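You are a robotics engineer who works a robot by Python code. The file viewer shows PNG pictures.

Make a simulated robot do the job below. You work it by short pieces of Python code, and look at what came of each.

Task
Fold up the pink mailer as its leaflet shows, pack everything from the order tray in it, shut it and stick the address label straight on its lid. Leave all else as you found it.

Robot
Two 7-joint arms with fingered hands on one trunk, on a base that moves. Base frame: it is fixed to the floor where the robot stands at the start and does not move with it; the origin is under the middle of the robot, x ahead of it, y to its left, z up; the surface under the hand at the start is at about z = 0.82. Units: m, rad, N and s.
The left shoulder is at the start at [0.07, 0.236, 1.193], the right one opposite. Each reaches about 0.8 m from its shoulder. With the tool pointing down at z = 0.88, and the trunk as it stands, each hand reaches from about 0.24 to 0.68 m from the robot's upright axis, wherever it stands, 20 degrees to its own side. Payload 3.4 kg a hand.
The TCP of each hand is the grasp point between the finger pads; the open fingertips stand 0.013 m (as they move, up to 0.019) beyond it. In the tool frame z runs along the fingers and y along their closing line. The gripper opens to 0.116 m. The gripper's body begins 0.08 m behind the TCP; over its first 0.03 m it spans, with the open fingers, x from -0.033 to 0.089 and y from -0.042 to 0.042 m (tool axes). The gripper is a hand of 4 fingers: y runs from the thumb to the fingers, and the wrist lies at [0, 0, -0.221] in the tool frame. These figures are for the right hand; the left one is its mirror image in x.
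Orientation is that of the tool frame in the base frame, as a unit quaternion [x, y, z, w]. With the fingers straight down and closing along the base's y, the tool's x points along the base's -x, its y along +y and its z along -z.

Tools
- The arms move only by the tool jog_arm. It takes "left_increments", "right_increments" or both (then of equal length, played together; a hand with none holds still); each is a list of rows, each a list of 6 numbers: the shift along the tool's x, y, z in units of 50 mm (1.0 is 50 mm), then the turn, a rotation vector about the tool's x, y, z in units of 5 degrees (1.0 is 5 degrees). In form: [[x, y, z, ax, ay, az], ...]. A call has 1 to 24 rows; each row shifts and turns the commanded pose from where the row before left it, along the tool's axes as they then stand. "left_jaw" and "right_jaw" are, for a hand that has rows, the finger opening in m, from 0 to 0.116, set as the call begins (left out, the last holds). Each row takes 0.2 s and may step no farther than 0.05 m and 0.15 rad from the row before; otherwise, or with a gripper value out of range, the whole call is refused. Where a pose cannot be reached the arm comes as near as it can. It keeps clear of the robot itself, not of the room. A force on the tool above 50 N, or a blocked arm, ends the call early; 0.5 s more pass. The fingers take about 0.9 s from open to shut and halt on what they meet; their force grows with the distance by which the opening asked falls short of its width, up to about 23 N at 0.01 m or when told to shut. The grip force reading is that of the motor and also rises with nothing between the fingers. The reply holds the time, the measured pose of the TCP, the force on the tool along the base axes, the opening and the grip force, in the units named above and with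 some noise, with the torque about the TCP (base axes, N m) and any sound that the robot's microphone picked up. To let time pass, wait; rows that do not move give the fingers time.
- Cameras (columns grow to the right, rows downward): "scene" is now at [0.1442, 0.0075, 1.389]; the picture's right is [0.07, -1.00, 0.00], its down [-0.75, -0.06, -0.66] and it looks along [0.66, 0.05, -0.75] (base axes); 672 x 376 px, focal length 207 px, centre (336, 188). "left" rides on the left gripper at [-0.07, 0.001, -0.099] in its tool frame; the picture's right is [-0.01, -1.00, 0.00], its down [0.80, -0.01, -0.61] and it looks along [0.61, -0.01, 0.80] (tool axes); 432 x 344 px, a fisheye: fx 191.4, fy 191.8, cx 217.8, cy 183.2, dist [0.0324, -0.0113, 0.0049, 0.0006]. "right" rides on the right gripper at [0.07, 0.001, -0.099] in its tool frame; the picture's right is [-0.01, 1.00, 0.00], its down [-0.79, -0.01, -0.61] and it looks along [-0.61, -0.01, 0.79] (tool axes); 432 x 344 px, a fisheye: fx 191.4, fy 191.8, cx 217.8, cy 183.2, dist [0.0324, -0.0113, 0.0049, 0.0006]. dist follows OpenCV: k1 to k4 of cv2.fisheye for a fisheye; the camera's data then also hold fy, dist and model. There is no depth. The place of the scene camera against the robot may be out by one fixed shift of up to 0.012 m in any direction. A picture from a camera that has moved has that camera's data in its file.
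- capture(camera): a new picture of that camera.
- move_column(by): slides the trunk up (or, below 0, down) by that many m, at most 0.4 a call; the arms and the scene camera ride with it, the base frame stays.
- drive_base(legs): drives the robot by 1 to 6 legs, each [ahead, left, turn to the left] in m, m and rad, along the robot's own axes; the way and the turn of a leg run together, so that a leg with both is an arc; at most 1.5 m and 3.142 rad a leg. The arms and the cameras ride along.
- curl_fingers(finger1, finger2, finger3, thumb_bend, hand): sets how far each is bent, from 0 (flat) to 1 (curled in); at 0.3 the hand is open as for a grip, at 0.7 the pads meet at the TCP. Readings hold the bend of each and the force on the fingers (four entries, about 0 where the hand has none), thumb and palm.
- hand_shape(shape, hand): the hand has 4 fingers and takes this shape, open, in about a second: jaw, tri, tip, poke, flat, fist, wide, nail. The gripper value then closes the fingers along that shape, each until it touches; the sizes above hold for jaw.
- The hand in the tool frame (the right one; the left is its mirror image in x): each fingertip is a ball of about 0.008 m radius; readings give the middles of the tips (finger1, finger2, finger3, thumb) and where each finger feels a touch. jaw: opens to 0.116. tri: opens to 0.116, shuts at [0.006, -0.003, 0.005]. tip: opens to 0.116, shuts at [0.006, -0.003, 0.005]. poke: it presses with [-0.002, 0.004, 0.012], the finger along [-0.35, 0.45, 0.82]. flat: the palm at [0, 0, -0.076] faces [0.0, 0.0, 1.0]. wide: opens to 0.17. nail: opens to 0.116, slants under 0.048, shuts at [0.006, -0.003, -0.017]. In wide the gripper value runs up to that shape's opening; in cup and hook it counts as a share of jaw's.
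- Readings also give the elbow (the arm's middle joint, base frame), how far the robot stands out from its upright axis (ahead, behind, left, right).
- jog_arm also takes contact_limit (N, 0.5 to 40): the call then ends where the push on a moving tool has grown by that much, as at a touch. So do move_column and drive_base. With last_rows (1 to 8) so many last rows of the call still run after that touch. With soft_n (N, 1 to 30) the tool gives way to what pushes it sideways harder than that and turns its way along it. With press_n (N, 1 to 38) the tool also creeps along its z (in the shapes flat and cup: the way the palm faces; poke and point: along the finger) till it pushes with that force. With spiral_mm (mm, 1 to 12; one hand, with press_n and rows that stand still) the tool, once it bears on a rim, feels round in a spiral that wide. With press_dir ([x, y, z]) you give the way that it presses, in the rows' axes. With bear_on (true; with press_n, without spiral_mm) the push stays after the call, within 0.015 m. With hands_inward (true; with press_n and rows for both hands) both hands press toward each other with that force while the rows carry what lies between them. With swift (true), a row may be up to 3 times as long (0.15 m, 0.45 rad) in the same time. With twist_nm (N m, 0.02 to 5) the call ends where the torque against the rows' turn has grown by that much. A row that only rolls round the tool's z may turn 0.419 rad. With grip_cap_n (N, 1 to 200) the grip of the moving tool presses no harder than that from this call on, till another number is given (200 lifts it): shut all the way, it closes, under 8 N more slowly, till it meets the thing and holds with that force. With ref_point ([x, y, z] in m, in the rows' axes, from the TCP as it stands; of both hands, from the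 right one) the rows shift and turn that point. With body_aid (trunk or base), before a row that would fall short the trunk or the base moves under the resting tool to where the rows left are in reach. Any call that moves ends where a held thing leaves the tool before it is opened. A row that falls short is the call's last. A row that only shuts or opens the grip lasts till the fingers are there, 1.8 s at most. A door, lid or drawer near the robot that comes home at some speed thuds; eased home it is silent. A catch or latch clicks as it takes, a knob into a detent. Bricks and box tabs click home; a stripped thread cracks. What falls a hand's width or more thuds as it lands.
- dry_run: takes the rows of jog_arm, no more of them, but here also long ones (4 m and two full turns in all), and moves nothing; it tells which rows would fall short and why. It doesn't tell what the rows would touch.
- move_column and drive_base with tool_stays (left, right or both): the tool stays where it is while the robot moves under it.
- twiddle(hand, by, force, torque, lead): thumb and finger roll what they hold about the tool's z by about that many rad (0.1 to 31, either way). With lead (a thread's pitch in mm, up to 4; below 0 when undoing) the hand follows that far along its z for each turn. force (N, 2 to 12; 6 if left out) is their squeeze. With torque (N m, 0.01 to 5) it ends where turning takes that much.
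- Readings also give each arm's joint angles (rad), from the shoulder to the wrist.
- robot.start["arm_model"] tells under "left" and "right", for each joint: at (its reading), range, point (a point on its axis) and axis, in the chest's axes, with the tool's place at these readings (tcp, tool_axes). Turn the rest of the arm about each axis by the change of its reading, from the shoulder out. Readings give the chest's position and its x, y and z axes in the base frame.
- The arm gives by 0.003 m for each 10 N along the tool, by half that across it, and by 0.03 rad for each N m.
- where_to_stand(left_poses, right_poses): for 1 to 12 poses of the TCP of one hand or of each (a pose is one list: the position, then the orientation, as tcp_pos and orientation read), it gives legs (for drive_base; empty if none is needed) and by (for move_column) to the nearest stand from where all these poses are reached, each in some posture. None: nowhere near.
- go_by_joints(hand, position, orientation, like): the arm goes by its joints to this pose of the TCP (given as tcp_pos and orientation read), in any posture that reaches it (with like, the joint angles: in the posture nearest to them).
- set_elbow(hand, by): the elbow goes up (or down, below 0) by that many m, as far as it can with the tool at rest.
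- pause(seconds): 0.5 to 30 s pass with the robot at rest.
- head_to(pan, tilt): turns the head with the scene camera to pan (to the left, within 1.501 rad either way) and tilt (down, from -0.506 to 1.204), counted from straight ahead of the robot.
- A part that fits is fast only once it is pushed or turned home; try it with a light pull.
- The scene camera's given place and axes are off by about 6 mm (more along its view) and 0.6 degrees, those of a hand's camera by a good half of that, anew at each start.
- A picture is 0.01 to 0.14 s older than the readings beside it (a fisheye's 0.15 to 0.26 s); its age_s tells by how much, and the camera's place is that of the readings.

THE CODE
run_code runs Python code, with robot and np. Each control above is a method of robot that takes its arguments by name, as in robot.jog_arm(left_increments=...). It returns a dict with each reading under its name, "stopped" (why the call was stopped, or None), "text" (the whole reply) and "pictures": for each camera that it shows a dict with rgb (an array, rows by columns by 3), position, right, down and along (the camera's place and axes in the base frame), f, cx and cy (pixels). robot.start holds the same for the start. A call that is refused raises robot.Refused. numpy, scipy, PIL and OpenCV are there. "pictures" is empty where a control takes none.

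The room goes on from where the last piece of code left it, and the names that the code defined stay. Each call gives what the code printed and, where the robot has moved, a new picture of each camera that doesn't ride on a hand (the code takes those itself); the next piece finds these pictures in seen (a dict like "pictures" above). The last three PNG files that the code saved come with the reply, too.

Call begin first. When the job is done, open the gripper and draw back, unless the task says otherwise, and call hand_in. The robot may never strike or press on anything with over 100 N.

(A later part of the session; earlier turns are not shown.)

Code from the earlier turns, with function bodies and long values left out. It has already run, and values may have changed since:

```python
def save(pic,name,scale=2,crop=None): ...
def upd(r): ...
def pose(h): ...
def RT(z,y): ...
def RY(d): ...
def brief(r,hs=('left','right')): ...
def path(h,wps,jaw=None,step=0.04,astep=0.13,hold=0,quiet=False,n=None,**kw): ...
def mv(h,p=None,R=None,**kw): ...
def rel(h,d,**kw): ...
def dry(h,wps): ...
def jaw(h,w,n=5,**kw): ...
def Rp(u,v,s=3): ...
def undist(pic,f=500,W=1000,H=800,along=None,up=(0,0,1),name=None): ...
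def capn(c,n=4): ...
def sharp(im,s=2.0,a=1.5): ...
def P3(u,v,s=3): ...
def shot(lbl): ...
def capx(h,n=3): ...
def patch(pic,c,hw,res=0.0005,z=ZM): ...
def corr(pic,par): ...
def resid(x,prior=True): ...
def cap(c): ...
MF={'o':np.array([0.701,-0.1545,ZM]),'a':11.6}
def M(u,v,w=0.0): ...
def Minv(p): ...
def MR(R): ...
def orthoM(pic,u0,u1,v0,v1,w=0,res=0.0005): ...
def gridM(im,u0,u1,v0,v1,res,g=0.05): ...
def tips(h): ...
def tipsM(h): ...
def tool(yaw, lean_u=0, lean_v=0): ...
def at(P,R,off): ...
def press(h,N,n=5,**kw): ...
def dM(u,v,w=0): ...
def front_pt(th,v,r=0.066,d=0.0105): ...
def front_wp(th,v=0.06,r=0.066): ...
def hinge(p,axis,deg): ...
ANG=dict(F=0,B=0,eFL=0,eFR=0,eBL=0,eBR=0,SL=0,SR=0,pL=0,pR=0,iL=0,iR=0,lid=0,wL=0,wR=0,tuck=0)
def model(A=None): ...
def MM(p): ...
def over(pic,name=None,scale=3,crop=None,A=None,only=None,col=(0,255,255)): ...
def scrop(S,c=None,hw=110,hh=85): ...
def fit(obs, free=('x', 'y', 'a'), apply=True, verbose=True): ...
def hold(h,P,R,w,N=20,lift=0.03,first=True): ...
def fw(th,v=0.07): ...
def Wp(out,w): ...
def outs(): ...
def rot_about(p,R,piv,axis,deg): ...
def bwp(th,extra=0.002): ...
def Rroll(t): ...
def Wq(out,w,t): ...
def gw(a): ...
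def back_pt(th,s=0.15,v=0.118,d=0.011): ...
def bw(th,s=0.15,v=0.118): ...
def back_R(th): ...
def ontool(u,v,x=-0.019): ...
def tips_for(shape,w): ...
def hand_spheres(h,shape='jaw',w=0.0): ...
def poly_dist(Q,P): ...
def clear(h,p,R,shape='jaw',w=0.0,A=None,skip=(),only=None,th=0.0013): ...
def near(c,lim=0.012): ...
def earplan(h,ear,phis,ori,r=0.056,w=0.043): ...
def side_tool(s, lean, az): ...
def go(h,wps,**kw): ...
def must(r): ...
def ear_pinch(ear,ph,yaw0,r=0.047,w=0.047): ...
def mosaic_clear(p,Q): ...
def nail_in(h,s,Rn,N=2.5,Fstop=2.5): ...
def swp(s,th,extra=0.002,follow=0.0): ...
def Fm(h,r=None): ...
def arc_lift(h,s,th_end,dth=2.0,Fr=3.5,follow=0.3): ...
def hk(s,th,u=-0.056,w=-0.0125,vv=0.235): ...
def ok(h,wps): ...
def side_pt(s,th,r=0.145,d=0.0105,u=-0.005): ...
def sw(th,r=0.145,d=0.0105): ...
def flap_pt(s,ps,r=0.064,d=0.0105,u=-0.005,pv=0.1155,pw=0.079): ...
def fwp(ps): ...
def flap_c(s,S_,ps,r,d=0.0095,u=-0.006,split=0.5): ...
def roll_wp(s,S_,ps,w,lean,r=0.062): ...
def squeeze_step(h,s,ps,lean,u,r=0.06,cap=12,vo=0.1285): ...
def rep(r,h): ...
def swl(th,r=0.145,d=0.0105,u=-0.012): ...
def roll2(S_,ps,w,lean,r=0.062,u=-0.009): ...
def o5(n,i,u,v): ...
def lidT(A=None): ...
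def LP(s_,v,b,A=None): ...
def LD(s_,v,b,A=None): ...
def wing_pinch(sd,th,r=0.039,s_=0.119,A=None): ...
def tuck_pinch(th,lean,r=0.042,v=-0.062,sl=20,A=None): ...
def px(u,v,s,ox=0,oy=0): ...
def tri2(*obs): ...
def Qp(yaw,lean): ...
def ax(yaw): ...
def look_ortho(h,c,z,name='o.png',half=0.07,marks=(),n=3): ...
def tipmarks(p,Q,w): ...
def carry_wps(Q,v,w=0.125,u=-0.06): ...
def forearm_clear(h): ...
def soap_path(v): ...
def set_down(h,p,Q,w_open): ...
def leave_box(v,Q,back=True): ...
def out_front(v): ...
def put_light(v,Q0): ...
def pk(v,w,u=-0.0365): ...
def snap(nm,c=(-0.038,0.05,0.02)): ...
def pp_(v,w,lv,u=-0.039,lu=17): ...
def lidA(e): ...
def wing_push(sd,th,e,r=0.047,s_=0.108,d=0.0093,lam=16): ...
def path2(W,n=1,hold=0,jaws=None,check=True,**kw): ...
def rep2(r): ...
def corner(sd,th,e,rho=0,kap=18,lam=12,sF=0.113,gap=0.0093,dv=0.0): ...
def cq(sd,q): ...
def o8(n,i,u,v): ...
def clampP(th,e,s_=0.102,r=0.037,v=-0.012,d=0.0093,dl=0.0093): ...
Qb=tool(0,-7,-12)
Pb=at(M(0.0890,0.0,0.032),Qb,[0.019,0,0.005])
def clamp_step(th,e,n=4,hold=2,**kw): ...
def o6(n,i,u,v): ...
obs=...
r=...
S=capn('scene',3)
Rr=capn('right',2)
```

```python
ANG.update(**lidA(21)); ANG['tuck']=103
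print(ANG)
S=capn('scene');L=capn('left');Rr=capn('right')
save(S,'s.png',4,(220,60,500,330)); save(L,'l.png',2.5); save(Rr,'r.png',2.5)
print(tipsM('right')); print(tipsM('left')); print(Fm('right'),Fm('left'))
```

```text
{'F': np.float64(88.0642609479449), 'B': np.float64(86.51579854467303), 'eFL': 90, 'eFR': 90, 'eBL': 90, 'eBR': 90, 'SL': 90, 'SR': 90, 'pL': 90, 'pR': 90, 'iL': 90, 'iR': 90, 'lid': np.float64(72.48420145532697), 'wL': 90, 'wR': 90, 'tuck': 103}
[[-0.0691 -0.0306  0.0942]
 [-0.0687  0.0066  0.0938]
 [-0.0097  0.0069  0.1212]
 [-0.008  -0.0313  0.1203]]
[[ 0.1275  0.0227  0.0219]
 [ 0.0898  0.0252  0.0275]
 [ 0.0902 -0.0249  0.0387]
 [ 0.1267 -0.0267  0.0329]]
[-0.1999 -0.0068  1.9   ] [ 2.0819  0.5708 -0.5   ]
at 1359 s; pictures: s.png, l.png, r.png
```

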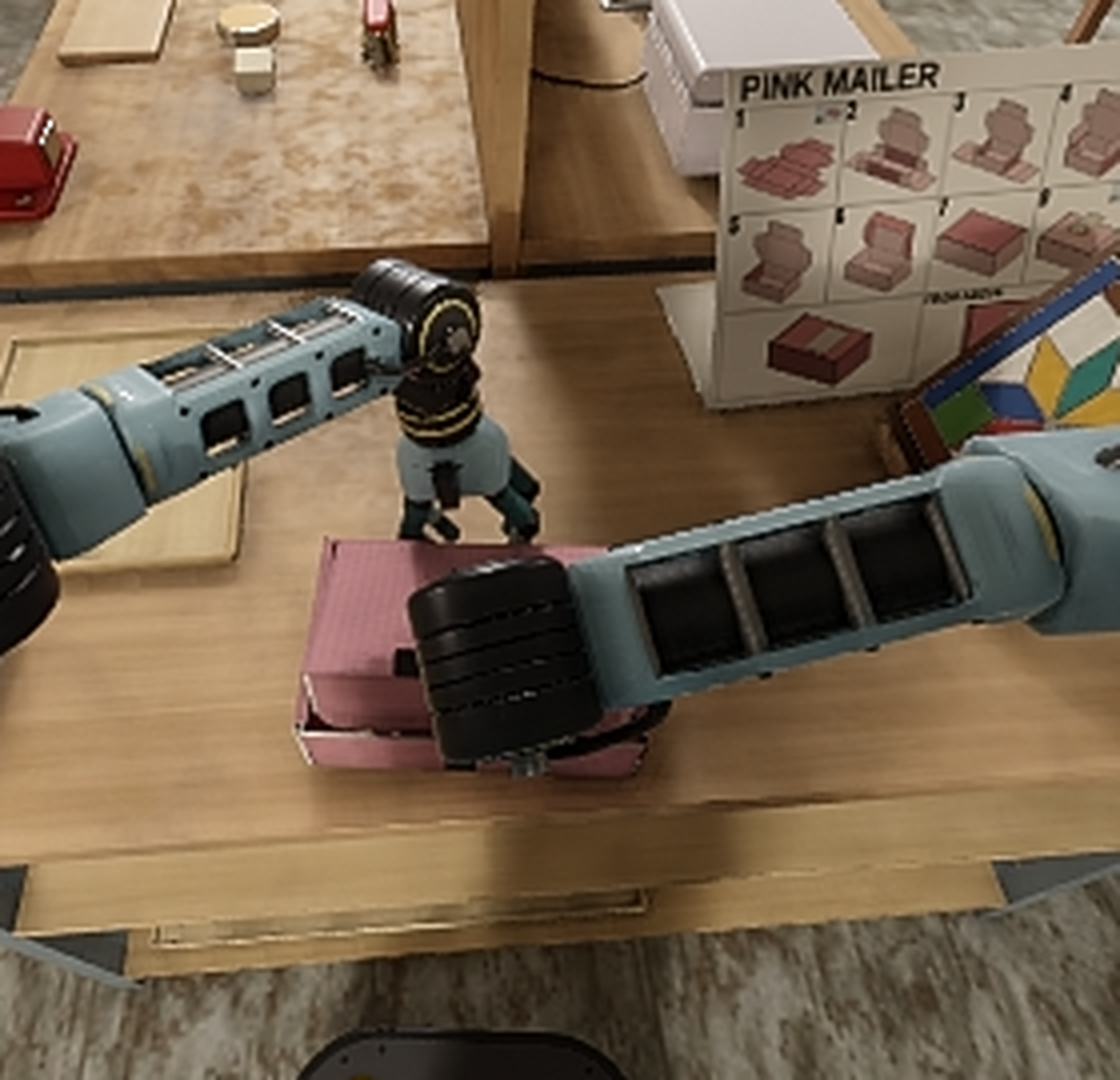

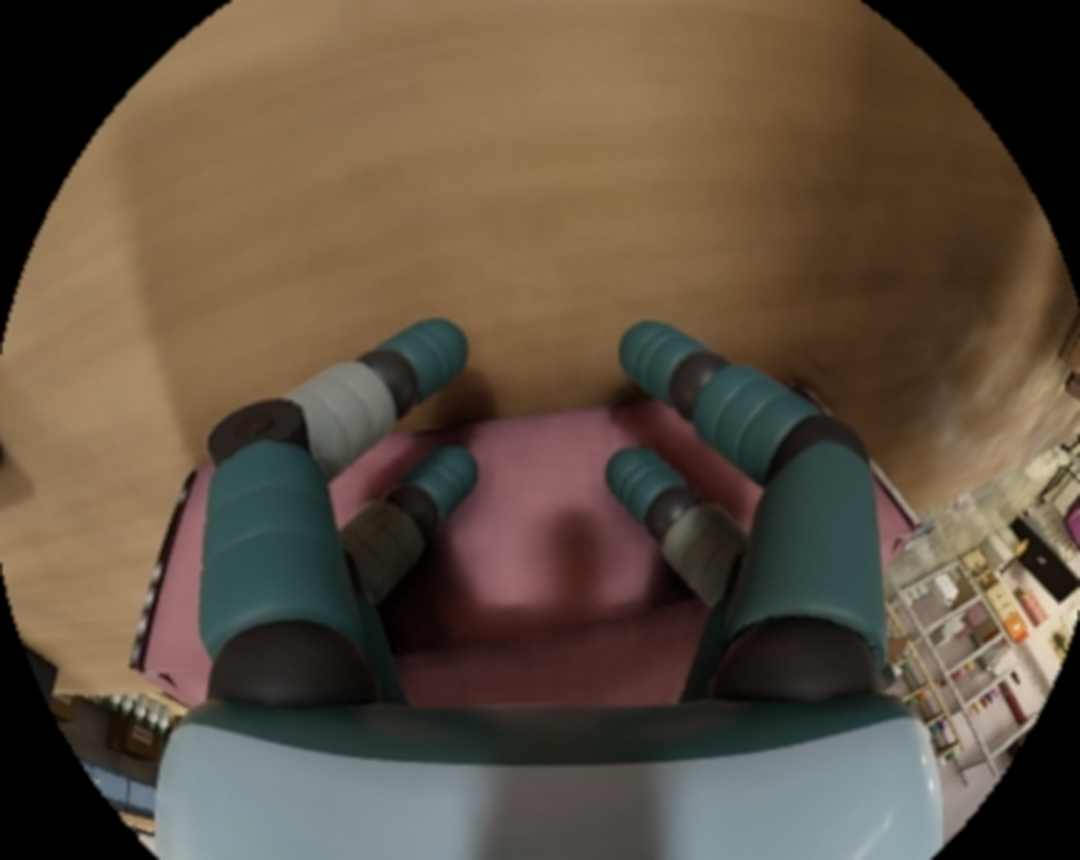

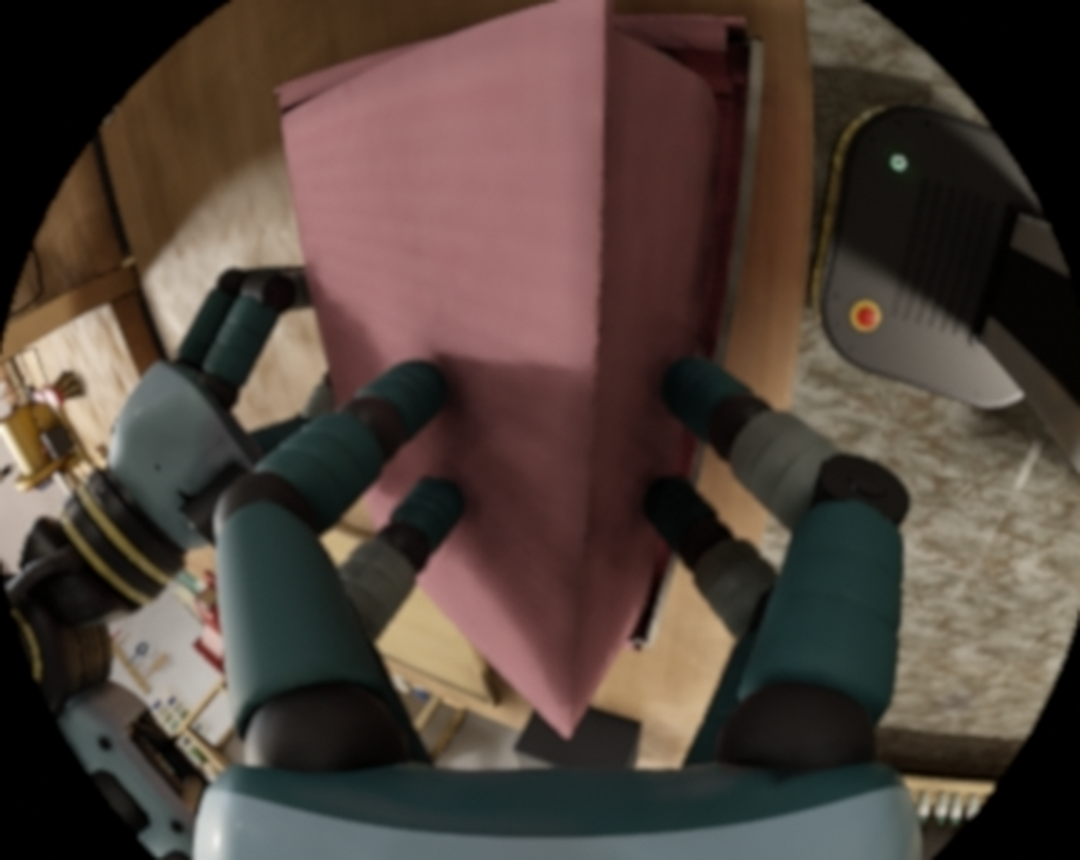

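```python
for th,e,r_ in [(100,18,0.029),(97,15,0.021),(94,12,0.013)]:
    (p,Q),w=clampP(th,e,r=r_); print('plan',Minv(p).round(4),round(w,4), Minv(at(p,Q,[0,-(w/2+0.008),-0.005])).round(4),Minv(at(p,Q,[0,(w/2+0.008),-0.005])).round(4))
    r=clamp_step(th,e,r=r_); print(tipsM('right'))
    if r['stopped']: break
ANG.update(**lidA(e)); ANG['tuck']=th
Rr=capn('right'); save(Rr,'r.png',2.5); S=capn('scene'); save(S,'s.png',5,(260,150,420,280))
```

```text
plan [-0.046  -0.012   0.1096] 0.051 [-0.0762 -0.012   0.0944] [-0.0126 -0.012   0.1152]
100 18 w 0.051/0.051 [-0.0463 -0.0124  0.1104] F [0.9 1.7 3.2] [0.0, 0.0, 1.4, 0.0, 2.1, 0.0] | L [0.2 0.9 0.3]  []
[[-0.076  -0.0307  0.0955]
 [-0.0765  0.0061  0.0954]
 [-0.012   0.0063  0.1161]
 [-0.0125 -0.0313  0.1159]]
plan [-0.0472 -0.012   0.1073] 0.0487 [-0.0774 -0.012   0.0947] [-0.0146 -0.012   0.1102]
97 15 w 0.049/0.047 [-0.0475 -0.0124  0.1076] F [-0.7  0.2  1.9] [0.0, 0.1, 1.0, 0.0, 0.9, 0.1] | L [ 0.8 -0.2  0.5]  []
[[-0.0758 -0.0319  0.0957]
 [-0.0772  0.0065  0.0956]
 [-0.0157  0.0061  0.1099]
 [-0.0165 -0.0319  0.1117]]
plan [-0.048 -0.012  0.105] 0.0467 [-0.0781 -0.012   0.0949] [-0.0163 -0.012   0.1052]
94 12 w 0.047/0.046 [-0.049  -0.0117  0.1038] F [ 1.1 -0.6  2.9] [0.0, 0.0, 0.6, 0.1, 2.0, 0.0] | L [ 0.5 -0.5 -0.5]  []
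[[-0.078  -0.0314  0.0941]
 [-0.0797  0.007   0.0941]
 [-0.0176  0.0076  0.1047]
 [-0.0166 -0.0302  0.1035]]
at 1364 s; pictures: scene, r.png, s.png
```

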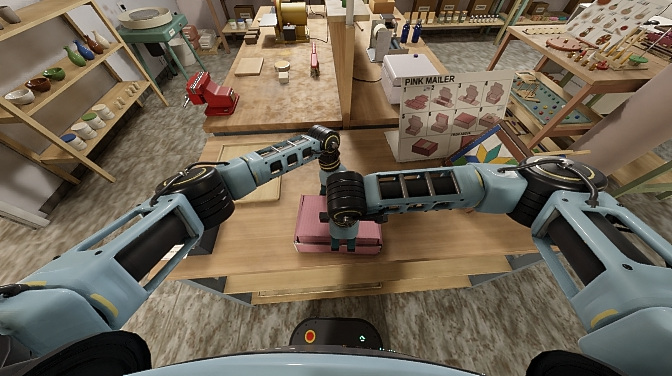

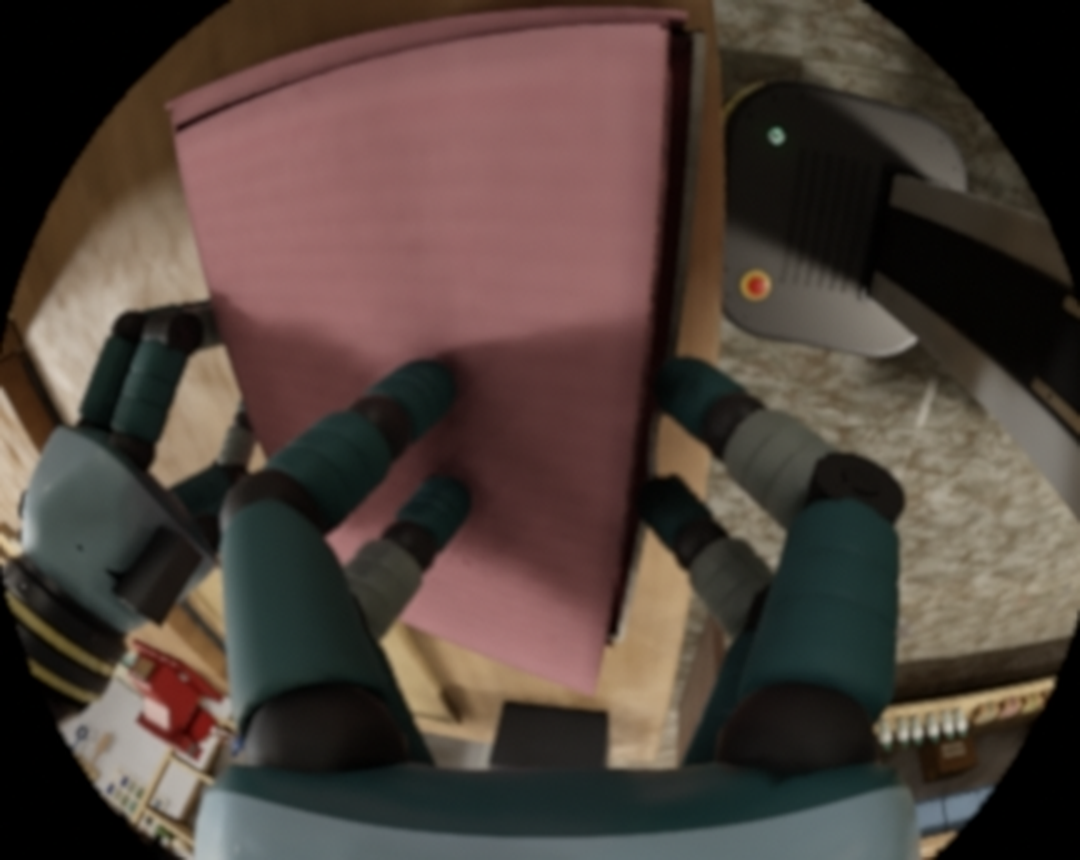

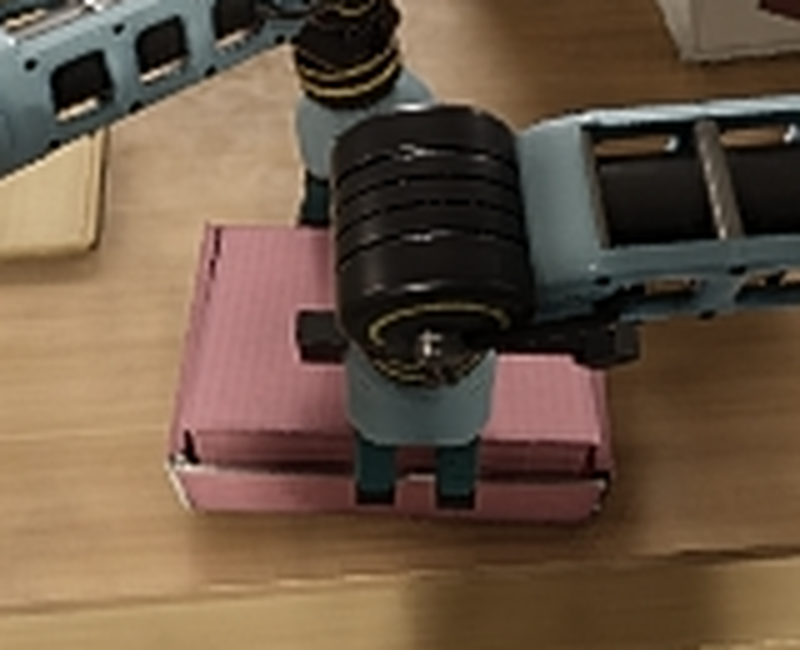

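```python
def lidpush(e,s_,lean,w=0.047,v=-0.012,n=4,hold=2,**kw):
    a=LP(s_,v,-0.0093,lidA(e))
    # rear tips (tool -y side) at a
    Q0=pose('right')[1]
    y=dM(-np.cos(np.radians(lean)),0,-np.sin(np.radians(lean))); z=np.cross(dM(0,-1,0),y); z=z if z[2]<0 else -z
    Q=RT(z,y); p=at(a,Q,[0,-(w/2+0.008),0.005])
    r=go('right',[(p,Q)],n=n,hold=hold,quiet=True,**kw)
    T=tipsM('right')
    print(e,'rear',T[2:].mean(0).round(4),'front',T[:2].mean(0).round(4),'F',Fm('right').round(1),r['right_finger forces'],'| L',Fm('left').round(1),r['stopped'] or '',[l for l in r['text'].split('\n') if 'heard' in l])
    return r
a=LP(0.102,-0.012,-0.0093,lidA(12)); Q=pose('right')[1]; print(Minv(at(a,Q,[0,-(0.047/2+0.008),0.005])),Minv(pose('right')[0]))
```

```text
[-0.0482 -0.0121  0.1049] [-0.049  -0.0117  0.1038]
at 1364 s; pictures: none, as the robot has not moved
```

```python
for e,s_,lean in [(11,0.104,2),(9,0.108,-4),(6,0.112,-9),(3,0.116,-13)]:
    r=lidpush(e,s_,lean)
    if r['stopped'] or Fm('right')[2]>15: break
ANG.update(**lidA(e)); ANG['tuck']=90
Rr=capn('right'); save(Rr,'r.png',2.5); S=capn('scene'); save(S,'s.png',5,(260,150,420,280))
```

```text
11 rear [-0.0185 -0.011   0.105 ] front [-0.081  -0.0117  0.1035] F [ 0.7 -0.1  2.9] [0.0, 0.0, 1.7, 0.0, 0.9, 0.0] | L [ 0.9 -0.2  0.2]  []
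9 rear [-0.0236 -0.013   0.1006] front [-0.0857 -0.0133  0.1051] F [0.6 0.3 2.5] [0.0, 0.0, 0.8, 0.0, 1.6, 0.0] | L [0.5 0.1 0. ]  []
6 rear [-0.0297 -0.0129  0.0963] front [-0.0911 -0.013   0.1063] F [0.2 0.2 2.8] [0.1, 0.0, 2.0, 0.0, 0.0, 0.0] | L [-0.4  0.3  0. ]  []
3 rear [-0.0336 -0.0101  0.0894] front [-0.0938 -0.0111  0.1039] F [-0.3  0.1  2.1] [0.0, 0.1, 0.0, 0.1, 1.9, 0.0] | L [ 0.3 -0.4  0.1]  []
at 1370 s; pictures: scene, r.png, s.png
```

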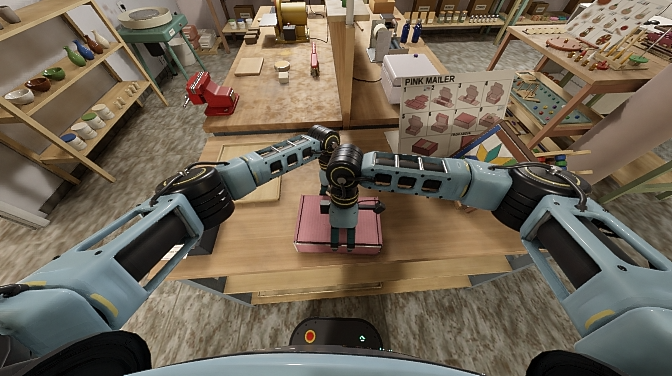

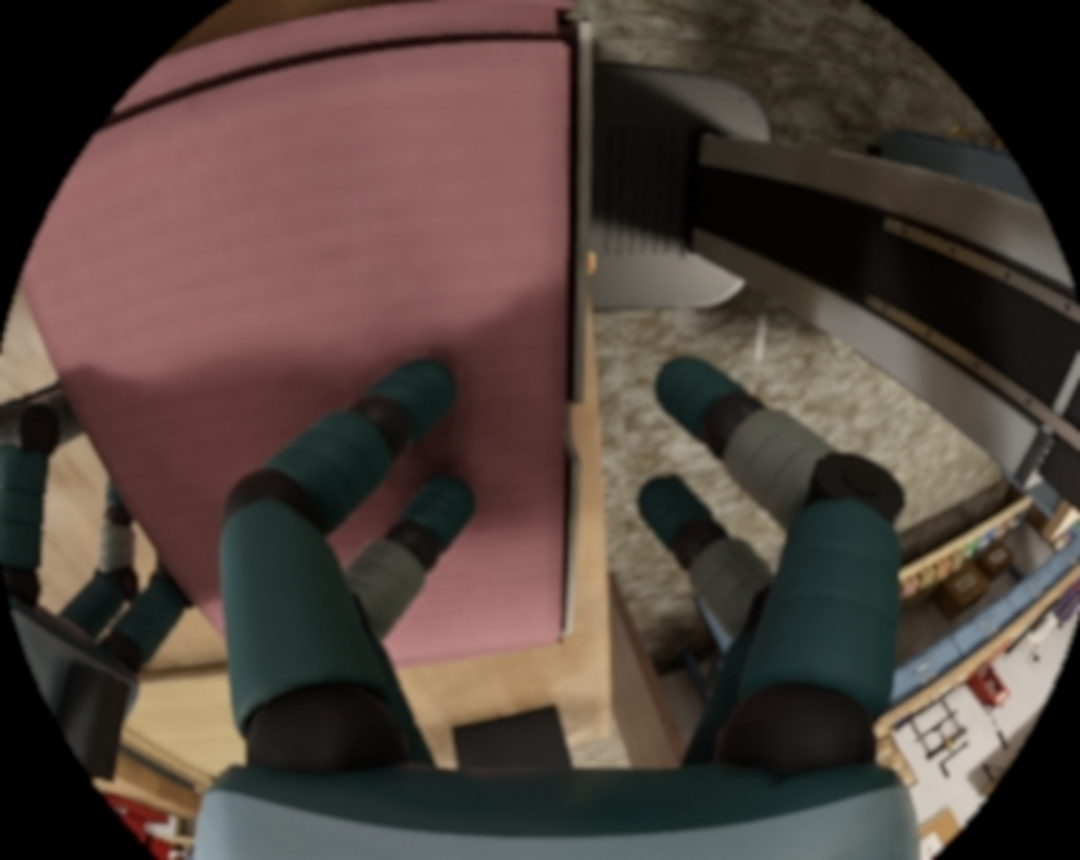

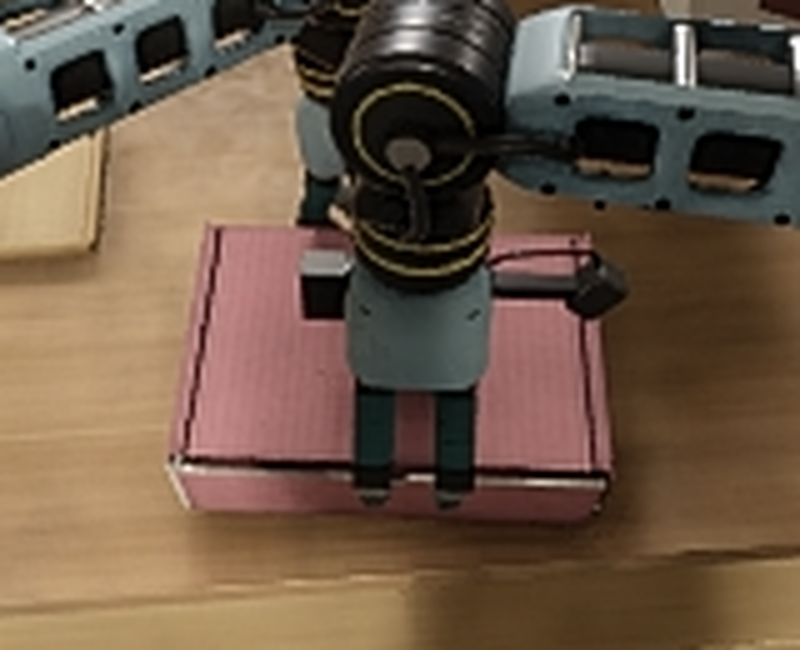

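```python
for e in [1.5,0,-1,-2,-3]:
    r=lidpush(e,0.12,-14,n=2,hold=2)
    if r['stopped'] or Fm('right')[2]>8: break
ANG.update(**lidA(e)); ANG['tuck']=90
Rr=capn('right'); save(Rr,'r.png',2.5); S=capn('scene'); save(S,'s.png',5,(260,150,420,280))
```

```text
1.5 rear [-0.0371 -0.0115  0.0888] front [-0.0982 -0.0121  0.1033] F [ 0.6 -0.1  0.6] [0.0, 0.0, 1.5, 0.0, 0.1, 0.0] | L [1.  0.5 0.1]  []
0 rear [-0.0406 -0.0114  0.0846] front [-0.101  -0.0121  0.0987] F [0.3 1.2 1.9] [0.0, 0.0, 2.1, 0.1, 0.0, 0.0] | L [ 0.9 -0.2 -0.2]  []
-1 rear [-0.0386 -0.0132  0.0826] front [-0.0982 -0.0141  0.0974] F [-0.2 -0.6  1.6] [0.0, 0.1, 1.2, 0.1, 0.2, 0.1] | L [ 1.3 -0.3  0.8]  []
-2 rear [-0.0391 -0.011   0.0834] front [-0.0996 -0.0115  0.0972] F [ 0.2 -2.8  3.5] [0.1, 0.1, 4.7, 0.0, 0.0, 0.0] | L [ 0.3  1.4 -0.7]  []
-3 rear [-0.0377 -0.0116  0.0813] front [-0.0971 -0.0121  0.0966] F [-0.2 -1.3 15.6] [0.0, 0.1, 9.0, 0.0, 7.3, 0.0] | L [ 0.5 -0.8 -0.6]  []
at 1376 s; pictures: scene, r.png, s.png
```

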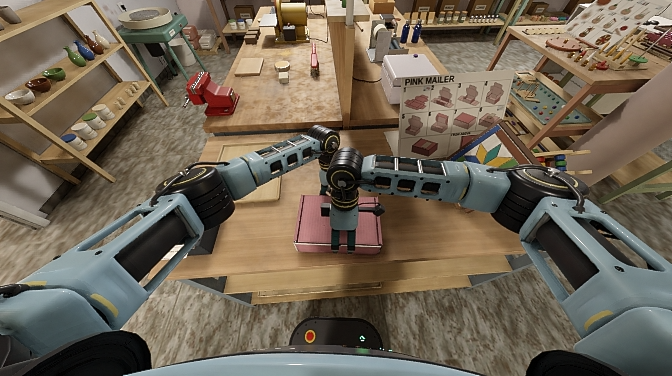

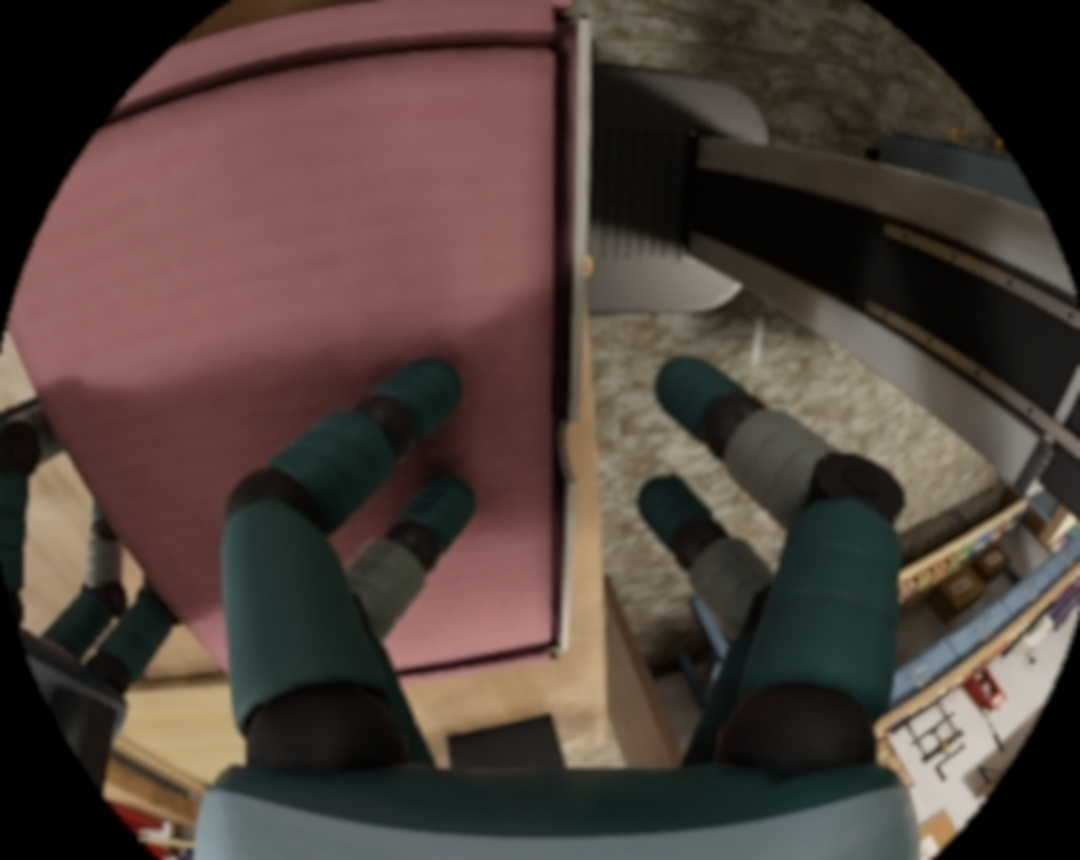

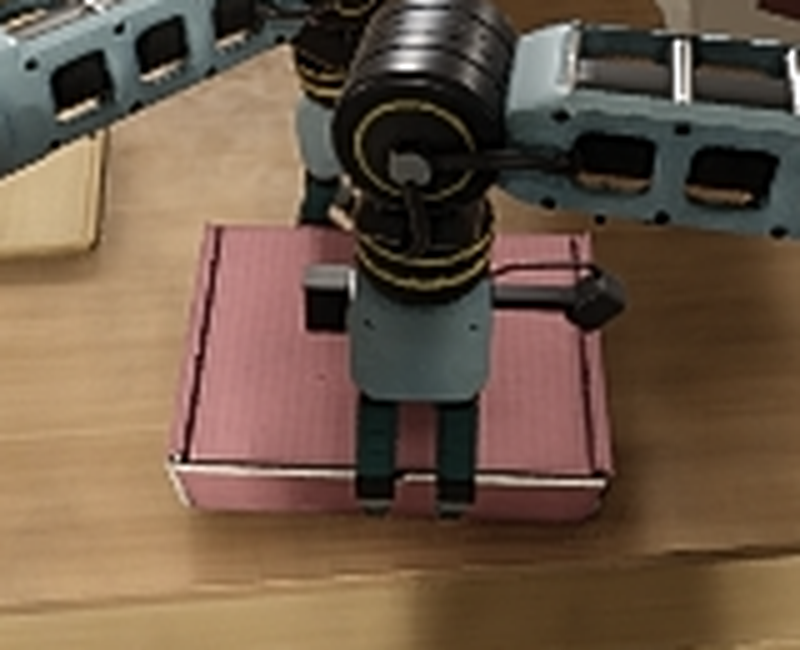

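```python
r=press('right',8,n=4,bear_on=True); print(tipsM('right'))
p,Q=pose('left')
r=go('left',[(p+dM(0.018,0,0.003),Q)],quiet=True)
p,Q=pose('left')
r=go('left',[(p+dM(0.005,0.02,0.11),Q)],quiet=True)
print(Minv(pose('left')[0]),Fm('right'))
print(r['left_joint_angles'] if 'left_joint_angles' in r else r.keys())
```

```text
t=1377.0 
 R p=[ 0.5987 -0.1194  0.9166] z=[-0.24  0.01 -0.97] y=[-0.97  0.03  0.24] F=[-0.8  0.5 10. ] w=0.0471 gf=0.0 ff=[0.1, 0.0, 7.0, 0.1, 3.1, 0.0]
  >> right joints allow a turn about the tool's z of: [1.571, -4.363]
[[-0.0971 -0.0318  0.0978]
 [-0.0986  0.0066  0.0985]
 [-0.0373  0.0064  0.0828]
 [-0.0371 -0.0307  0.0823]]
[0.1308 0.02   0.1477] [ 0.4471 -1.3857  9.5   ]
dict_keys(['stopped', 'text', 'clock', 'left_tcp_pos', 'left_orientation', 'left_ft_force', 'left_moment', 'left_grip_width', 'left_grip_force', 'left_shape', 'left_bend', 'left_finger forces', 'left_fingertips', 'left_joint angles', 'left_elbow', 'right_tcp_pos', 'right_orientation', 'right_ft_force', 'right_still pressing with', 'right_moment', 'right_grip_width', 'right_grip_force', 'right_shape', 'right_bend', 'right_finger forces', 'right_fingertips', 'right_touch', 'right_joint angles', 'right_elbow', "left joints allow a turn about the tool's z of", 'trunk travel left (down, up)', 'robot x, y, heading', 'stands out', 'chest position', 'chest axes', 'head pan, tilt', 'pictures'])
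at 1380 s; pictures: scene
```

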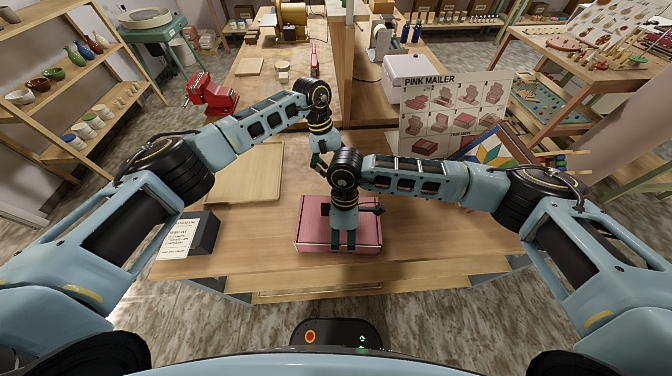

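```python
print(r['left_joint angles'], r["left joints allow a turn about the tool's z of"])
r=go('left',[(np.array([0.76,0.05,1.03]),Qp(0,0)),(np.array([0.62,0.30,1.03]),Qp(0,0))],jaw=0.116,quiet=True)
L=capn('left'); save(L,'l.png',2.5); S=capn('scene'); save(S,'s.png',6,(130,180,260,290)); brief(r,('left','right'))
```

```text
[1.29, 0.211, -1.29, 1.056, -1.688, 1.553, -0.782] [2.094, -3.84]
t=1383.8 
 L p=[0.6213 0.2998 1.0294] z=[-0.  0. -1.] y=[0. 1. 0.] F=[ 0.4 -0.2 -0.7] w=0.1144 gf=0.0 ff=[0.0, 0.1, 0.0, 0.0, 0.0, 0.0]
 R p=[ 0.5996 -0.1193  0.916 ] z=[-0.24  0.01 -0.97] y=[-0.97  0.03  0.24] F=[ 2.1 -1.9  7.9] w=0.0468 gf=0.0 ff=[0.1, 0.0, 3.9, 0.0, 4.1, 0.0]
  >> left joints allow a turn about the tool's z of: [1.92, -4.014]
at 1384 s; pictures: scene, l.png, s.png
```

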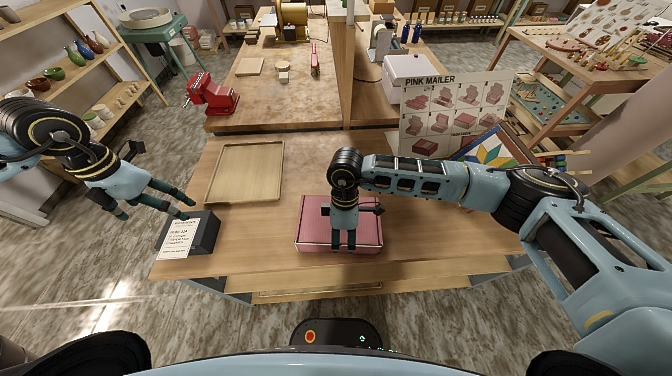

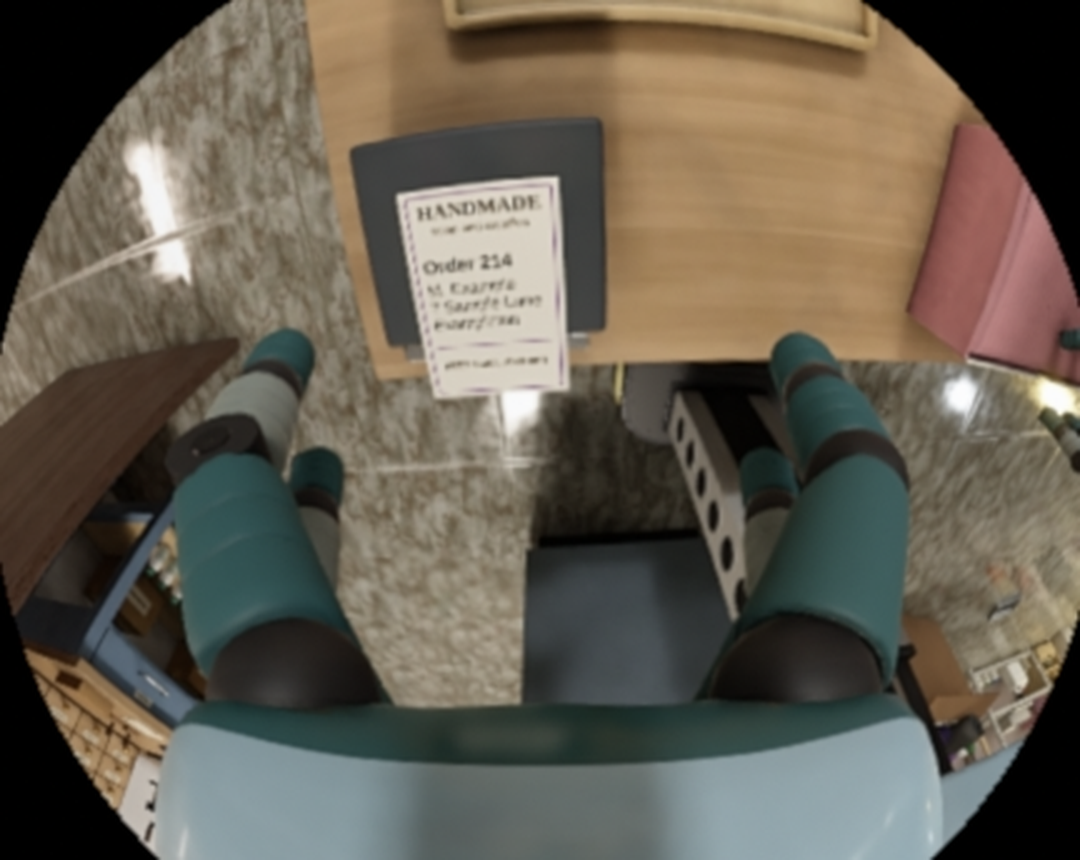

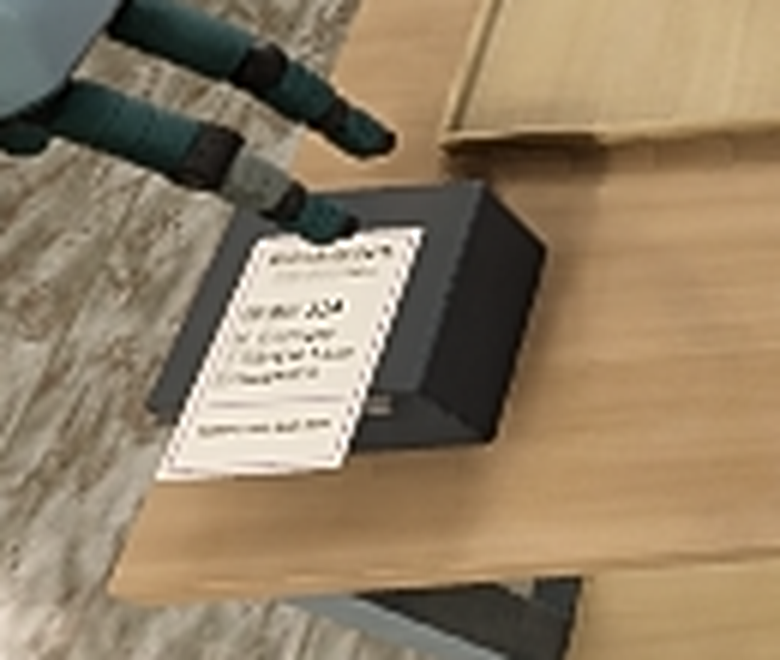

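```python
L0=L
r=go('left',[(np.array([0.555,0.31,0.975]),Qp(0,0))],quiet=True,hold=2)
L1=capn('left'); save(L1,'l1.png',3)
r=go('left',[(np.array([0.555,0.22,0.975]),Qp(0,0))],quiet=True,hold=2)
L2=capn('left'); save(L2,'l2.png',3)
save(L0,'l0.png',3)
```

```text
at 1387 s; pictures: scene, l1.png, l2.png, l0.png
```

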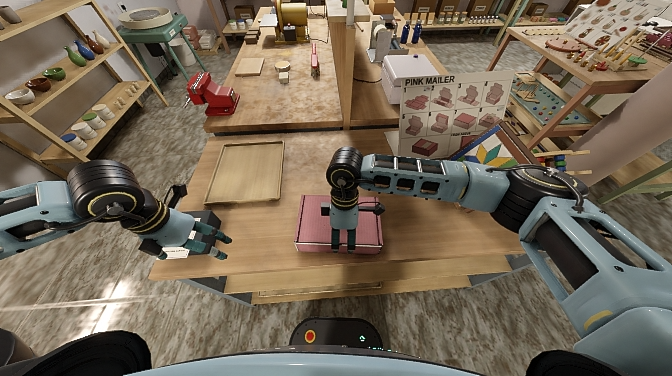

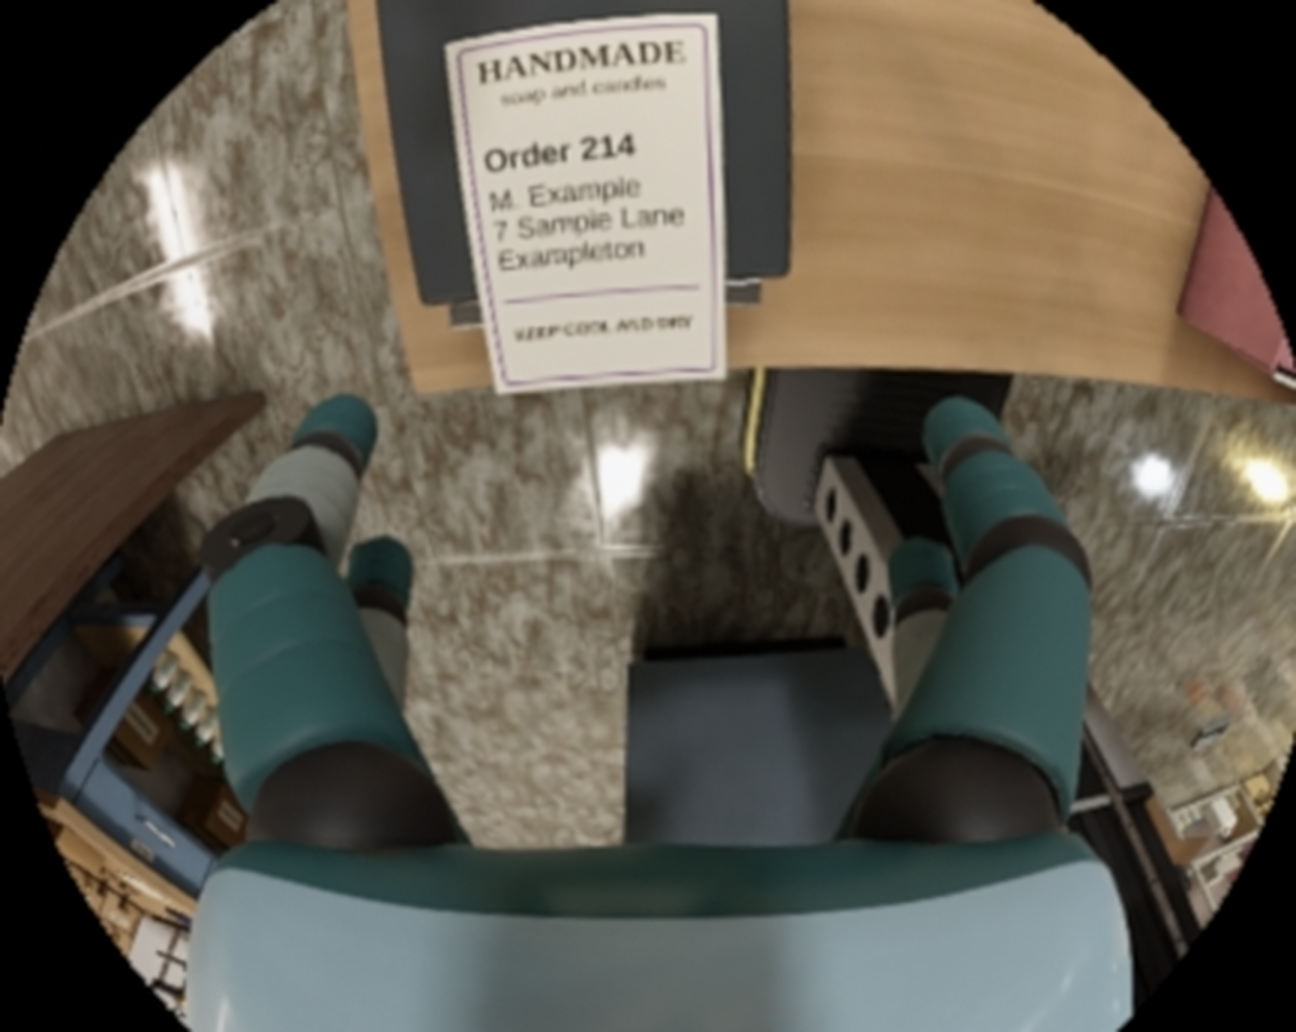

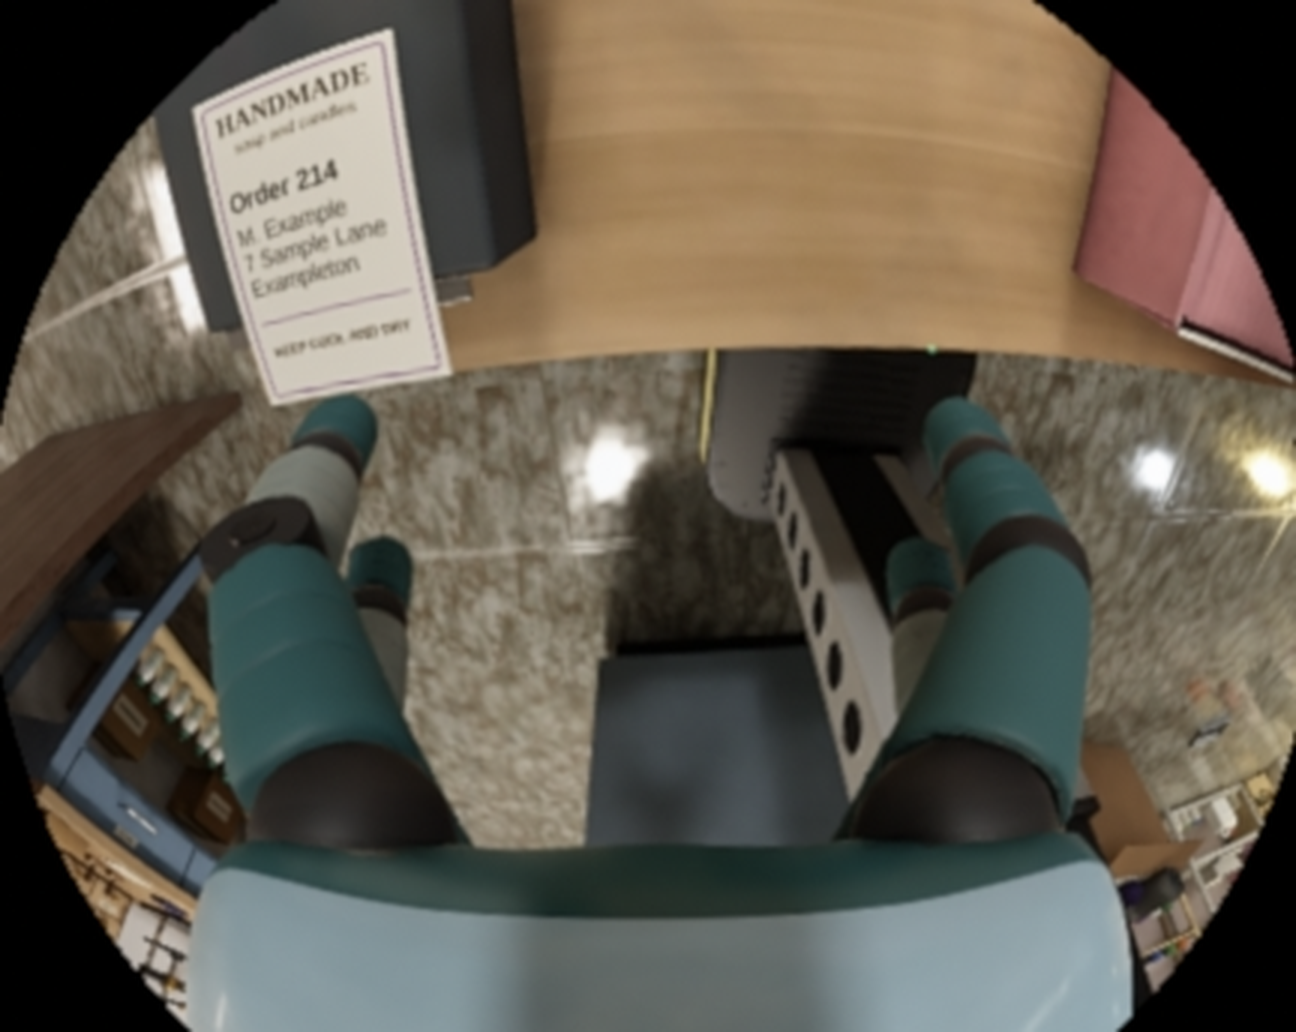

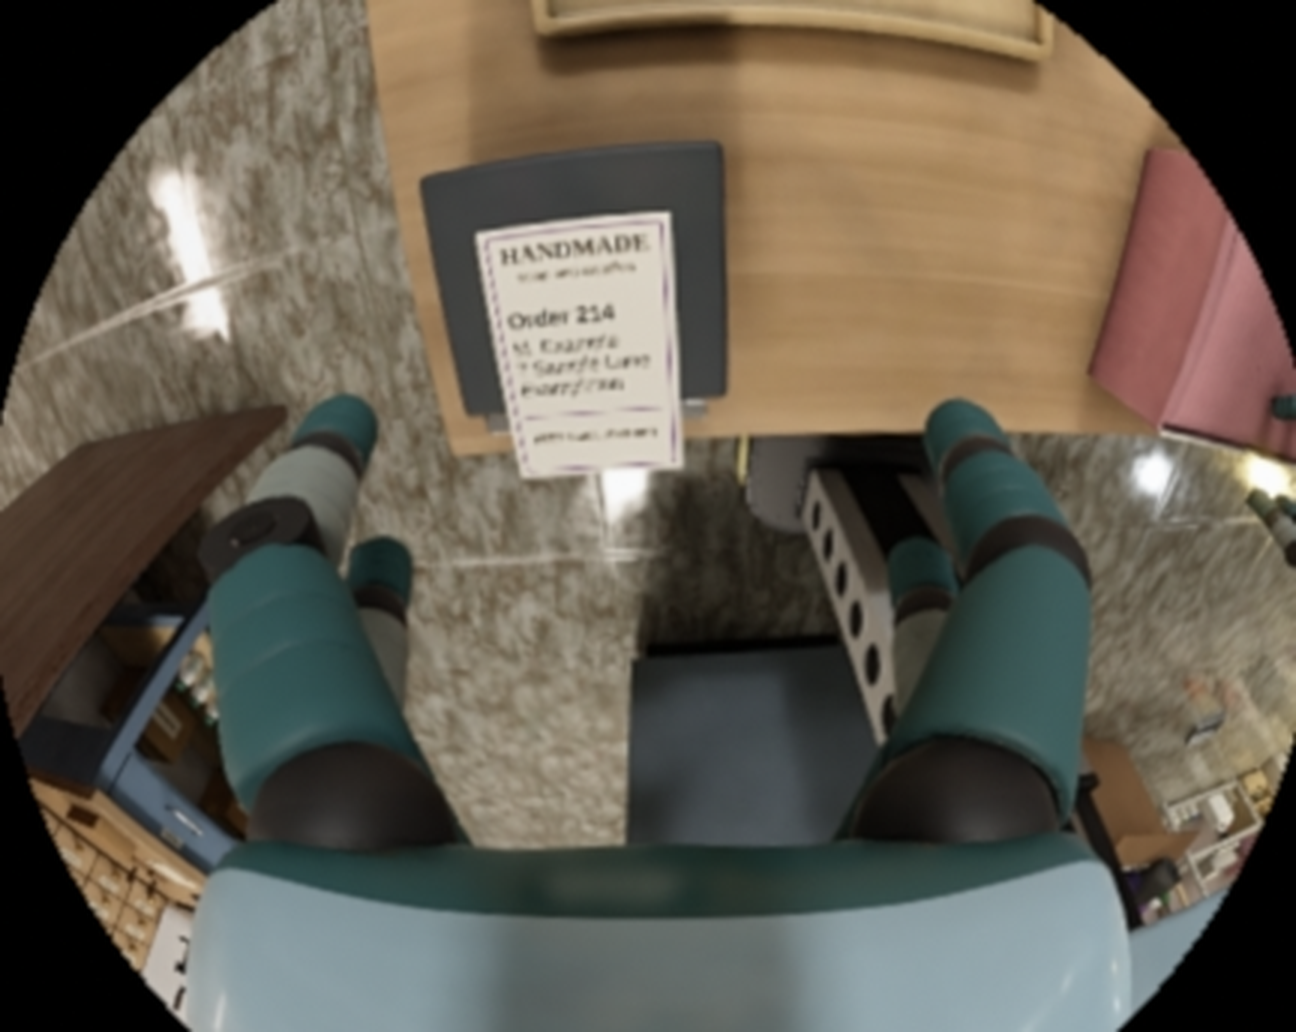

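```python
C={'TL':[(476,233),(445,44),(193,107)],'TR':[(670,212),(717,14),(392,29)],'BR':[(682,466),(725,378),(452,374)],'BL':[(522,478),(497,393),(272,405)],
   'barR':[(706,412),(761,302),(472,297)],'boxFR':[(726,396),(789,275),(494,268)]}
LB={}
for k,v in C.items():
    P,e=tri2(*[(pic,px(u,w,3)) for pic,(u,w) in zip((L0,L1,L2),v)]); LB[k]=P; print(k,P.round(4),round(e,4))
for a,b in [('TL','TR'),('BL','BR'),('BL','TL'),('BR','TR')]:
    d=LB[b]-LB[a]; print(a,b,np.linalg.norm(d).round(4),np.degrees(np.arctan2(d[1],d[0])).round(2))
r=upd(robot.pause(seconds=20)); print(Fm('right'),tipsM('right')[2:].mean(0))
p,Q=pose('right')
for dz in [0.002,0.004,0.006,0.009,0.013,0.02]:
    r=mv('right',p+[0,0,dz],Q,hold=3,quiet=True); print(dz,tipsM('right')[2:].mean(0),Fm('right').round(1),r['right_finger forces'])
Rr=capn('right'); save(Rr,'r.png',2.5); S=capn('scene'); save(S,'s.png',5,(260,150,420,280))
```

```text
TL [0.6653 0.37   0.8939] 0.0008
TR [0.6708 0.2929 0.8953] 0.0009
BR [0.557  0.2845 0.8957] 0.001
BL [0.5509 0.3607 0.8956] 0.0008
barR [0.5828 0.2747 0.893 ] 0.0015
boxFR [0.5919 0.2665 0.8942] 0.0009
TL TR 0.0773 -85.94
BL BR 0.0765 -85.4
BL TL 0.1148 4.62
BR TR 0.114 4.23
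[0.2863 0.4099 7.6   ] [-0.037  -0.0112  0.0829]
0.002 [-0.0367 -0.0113  0.0831] [0.7 0.  2. ] [0.1, 0.1, 1.5, 0.0, 0.1, 0.0]
0.004 [-0.0376 -0.0105  0.0848] [ 0.6  0.2 -0.8] [0.0, 0.0, 0.0, 0.0, 0.0, 0.0]
0.006 [-0.0358 -0.0104  0.0888] [0.4 0.6 0.3] [0.0, 0.1, 0.1, 0.0, 0.0, 0.0]
0.009 [-0.0362 -0.0125  0.0914] [-0.1  0.1  0.2] [0.0, 0.1, 0.0, 0.1, 0.1, 0.0]
0.013 [-0.0373 -0.0104  0.0948] [-0.5 -0.2  0.1] [0.0, 0.1, 0.2, 0.0, 0.0, 0.1]
0.02 [-0.0366 -0.0119  0.1027] [-0.2  0.2  0.3] [0.0, 0.0, 0.1, 0.0, 0.0, 0.1]
at 1413 s; pictures: scene, r.png, s.png
```

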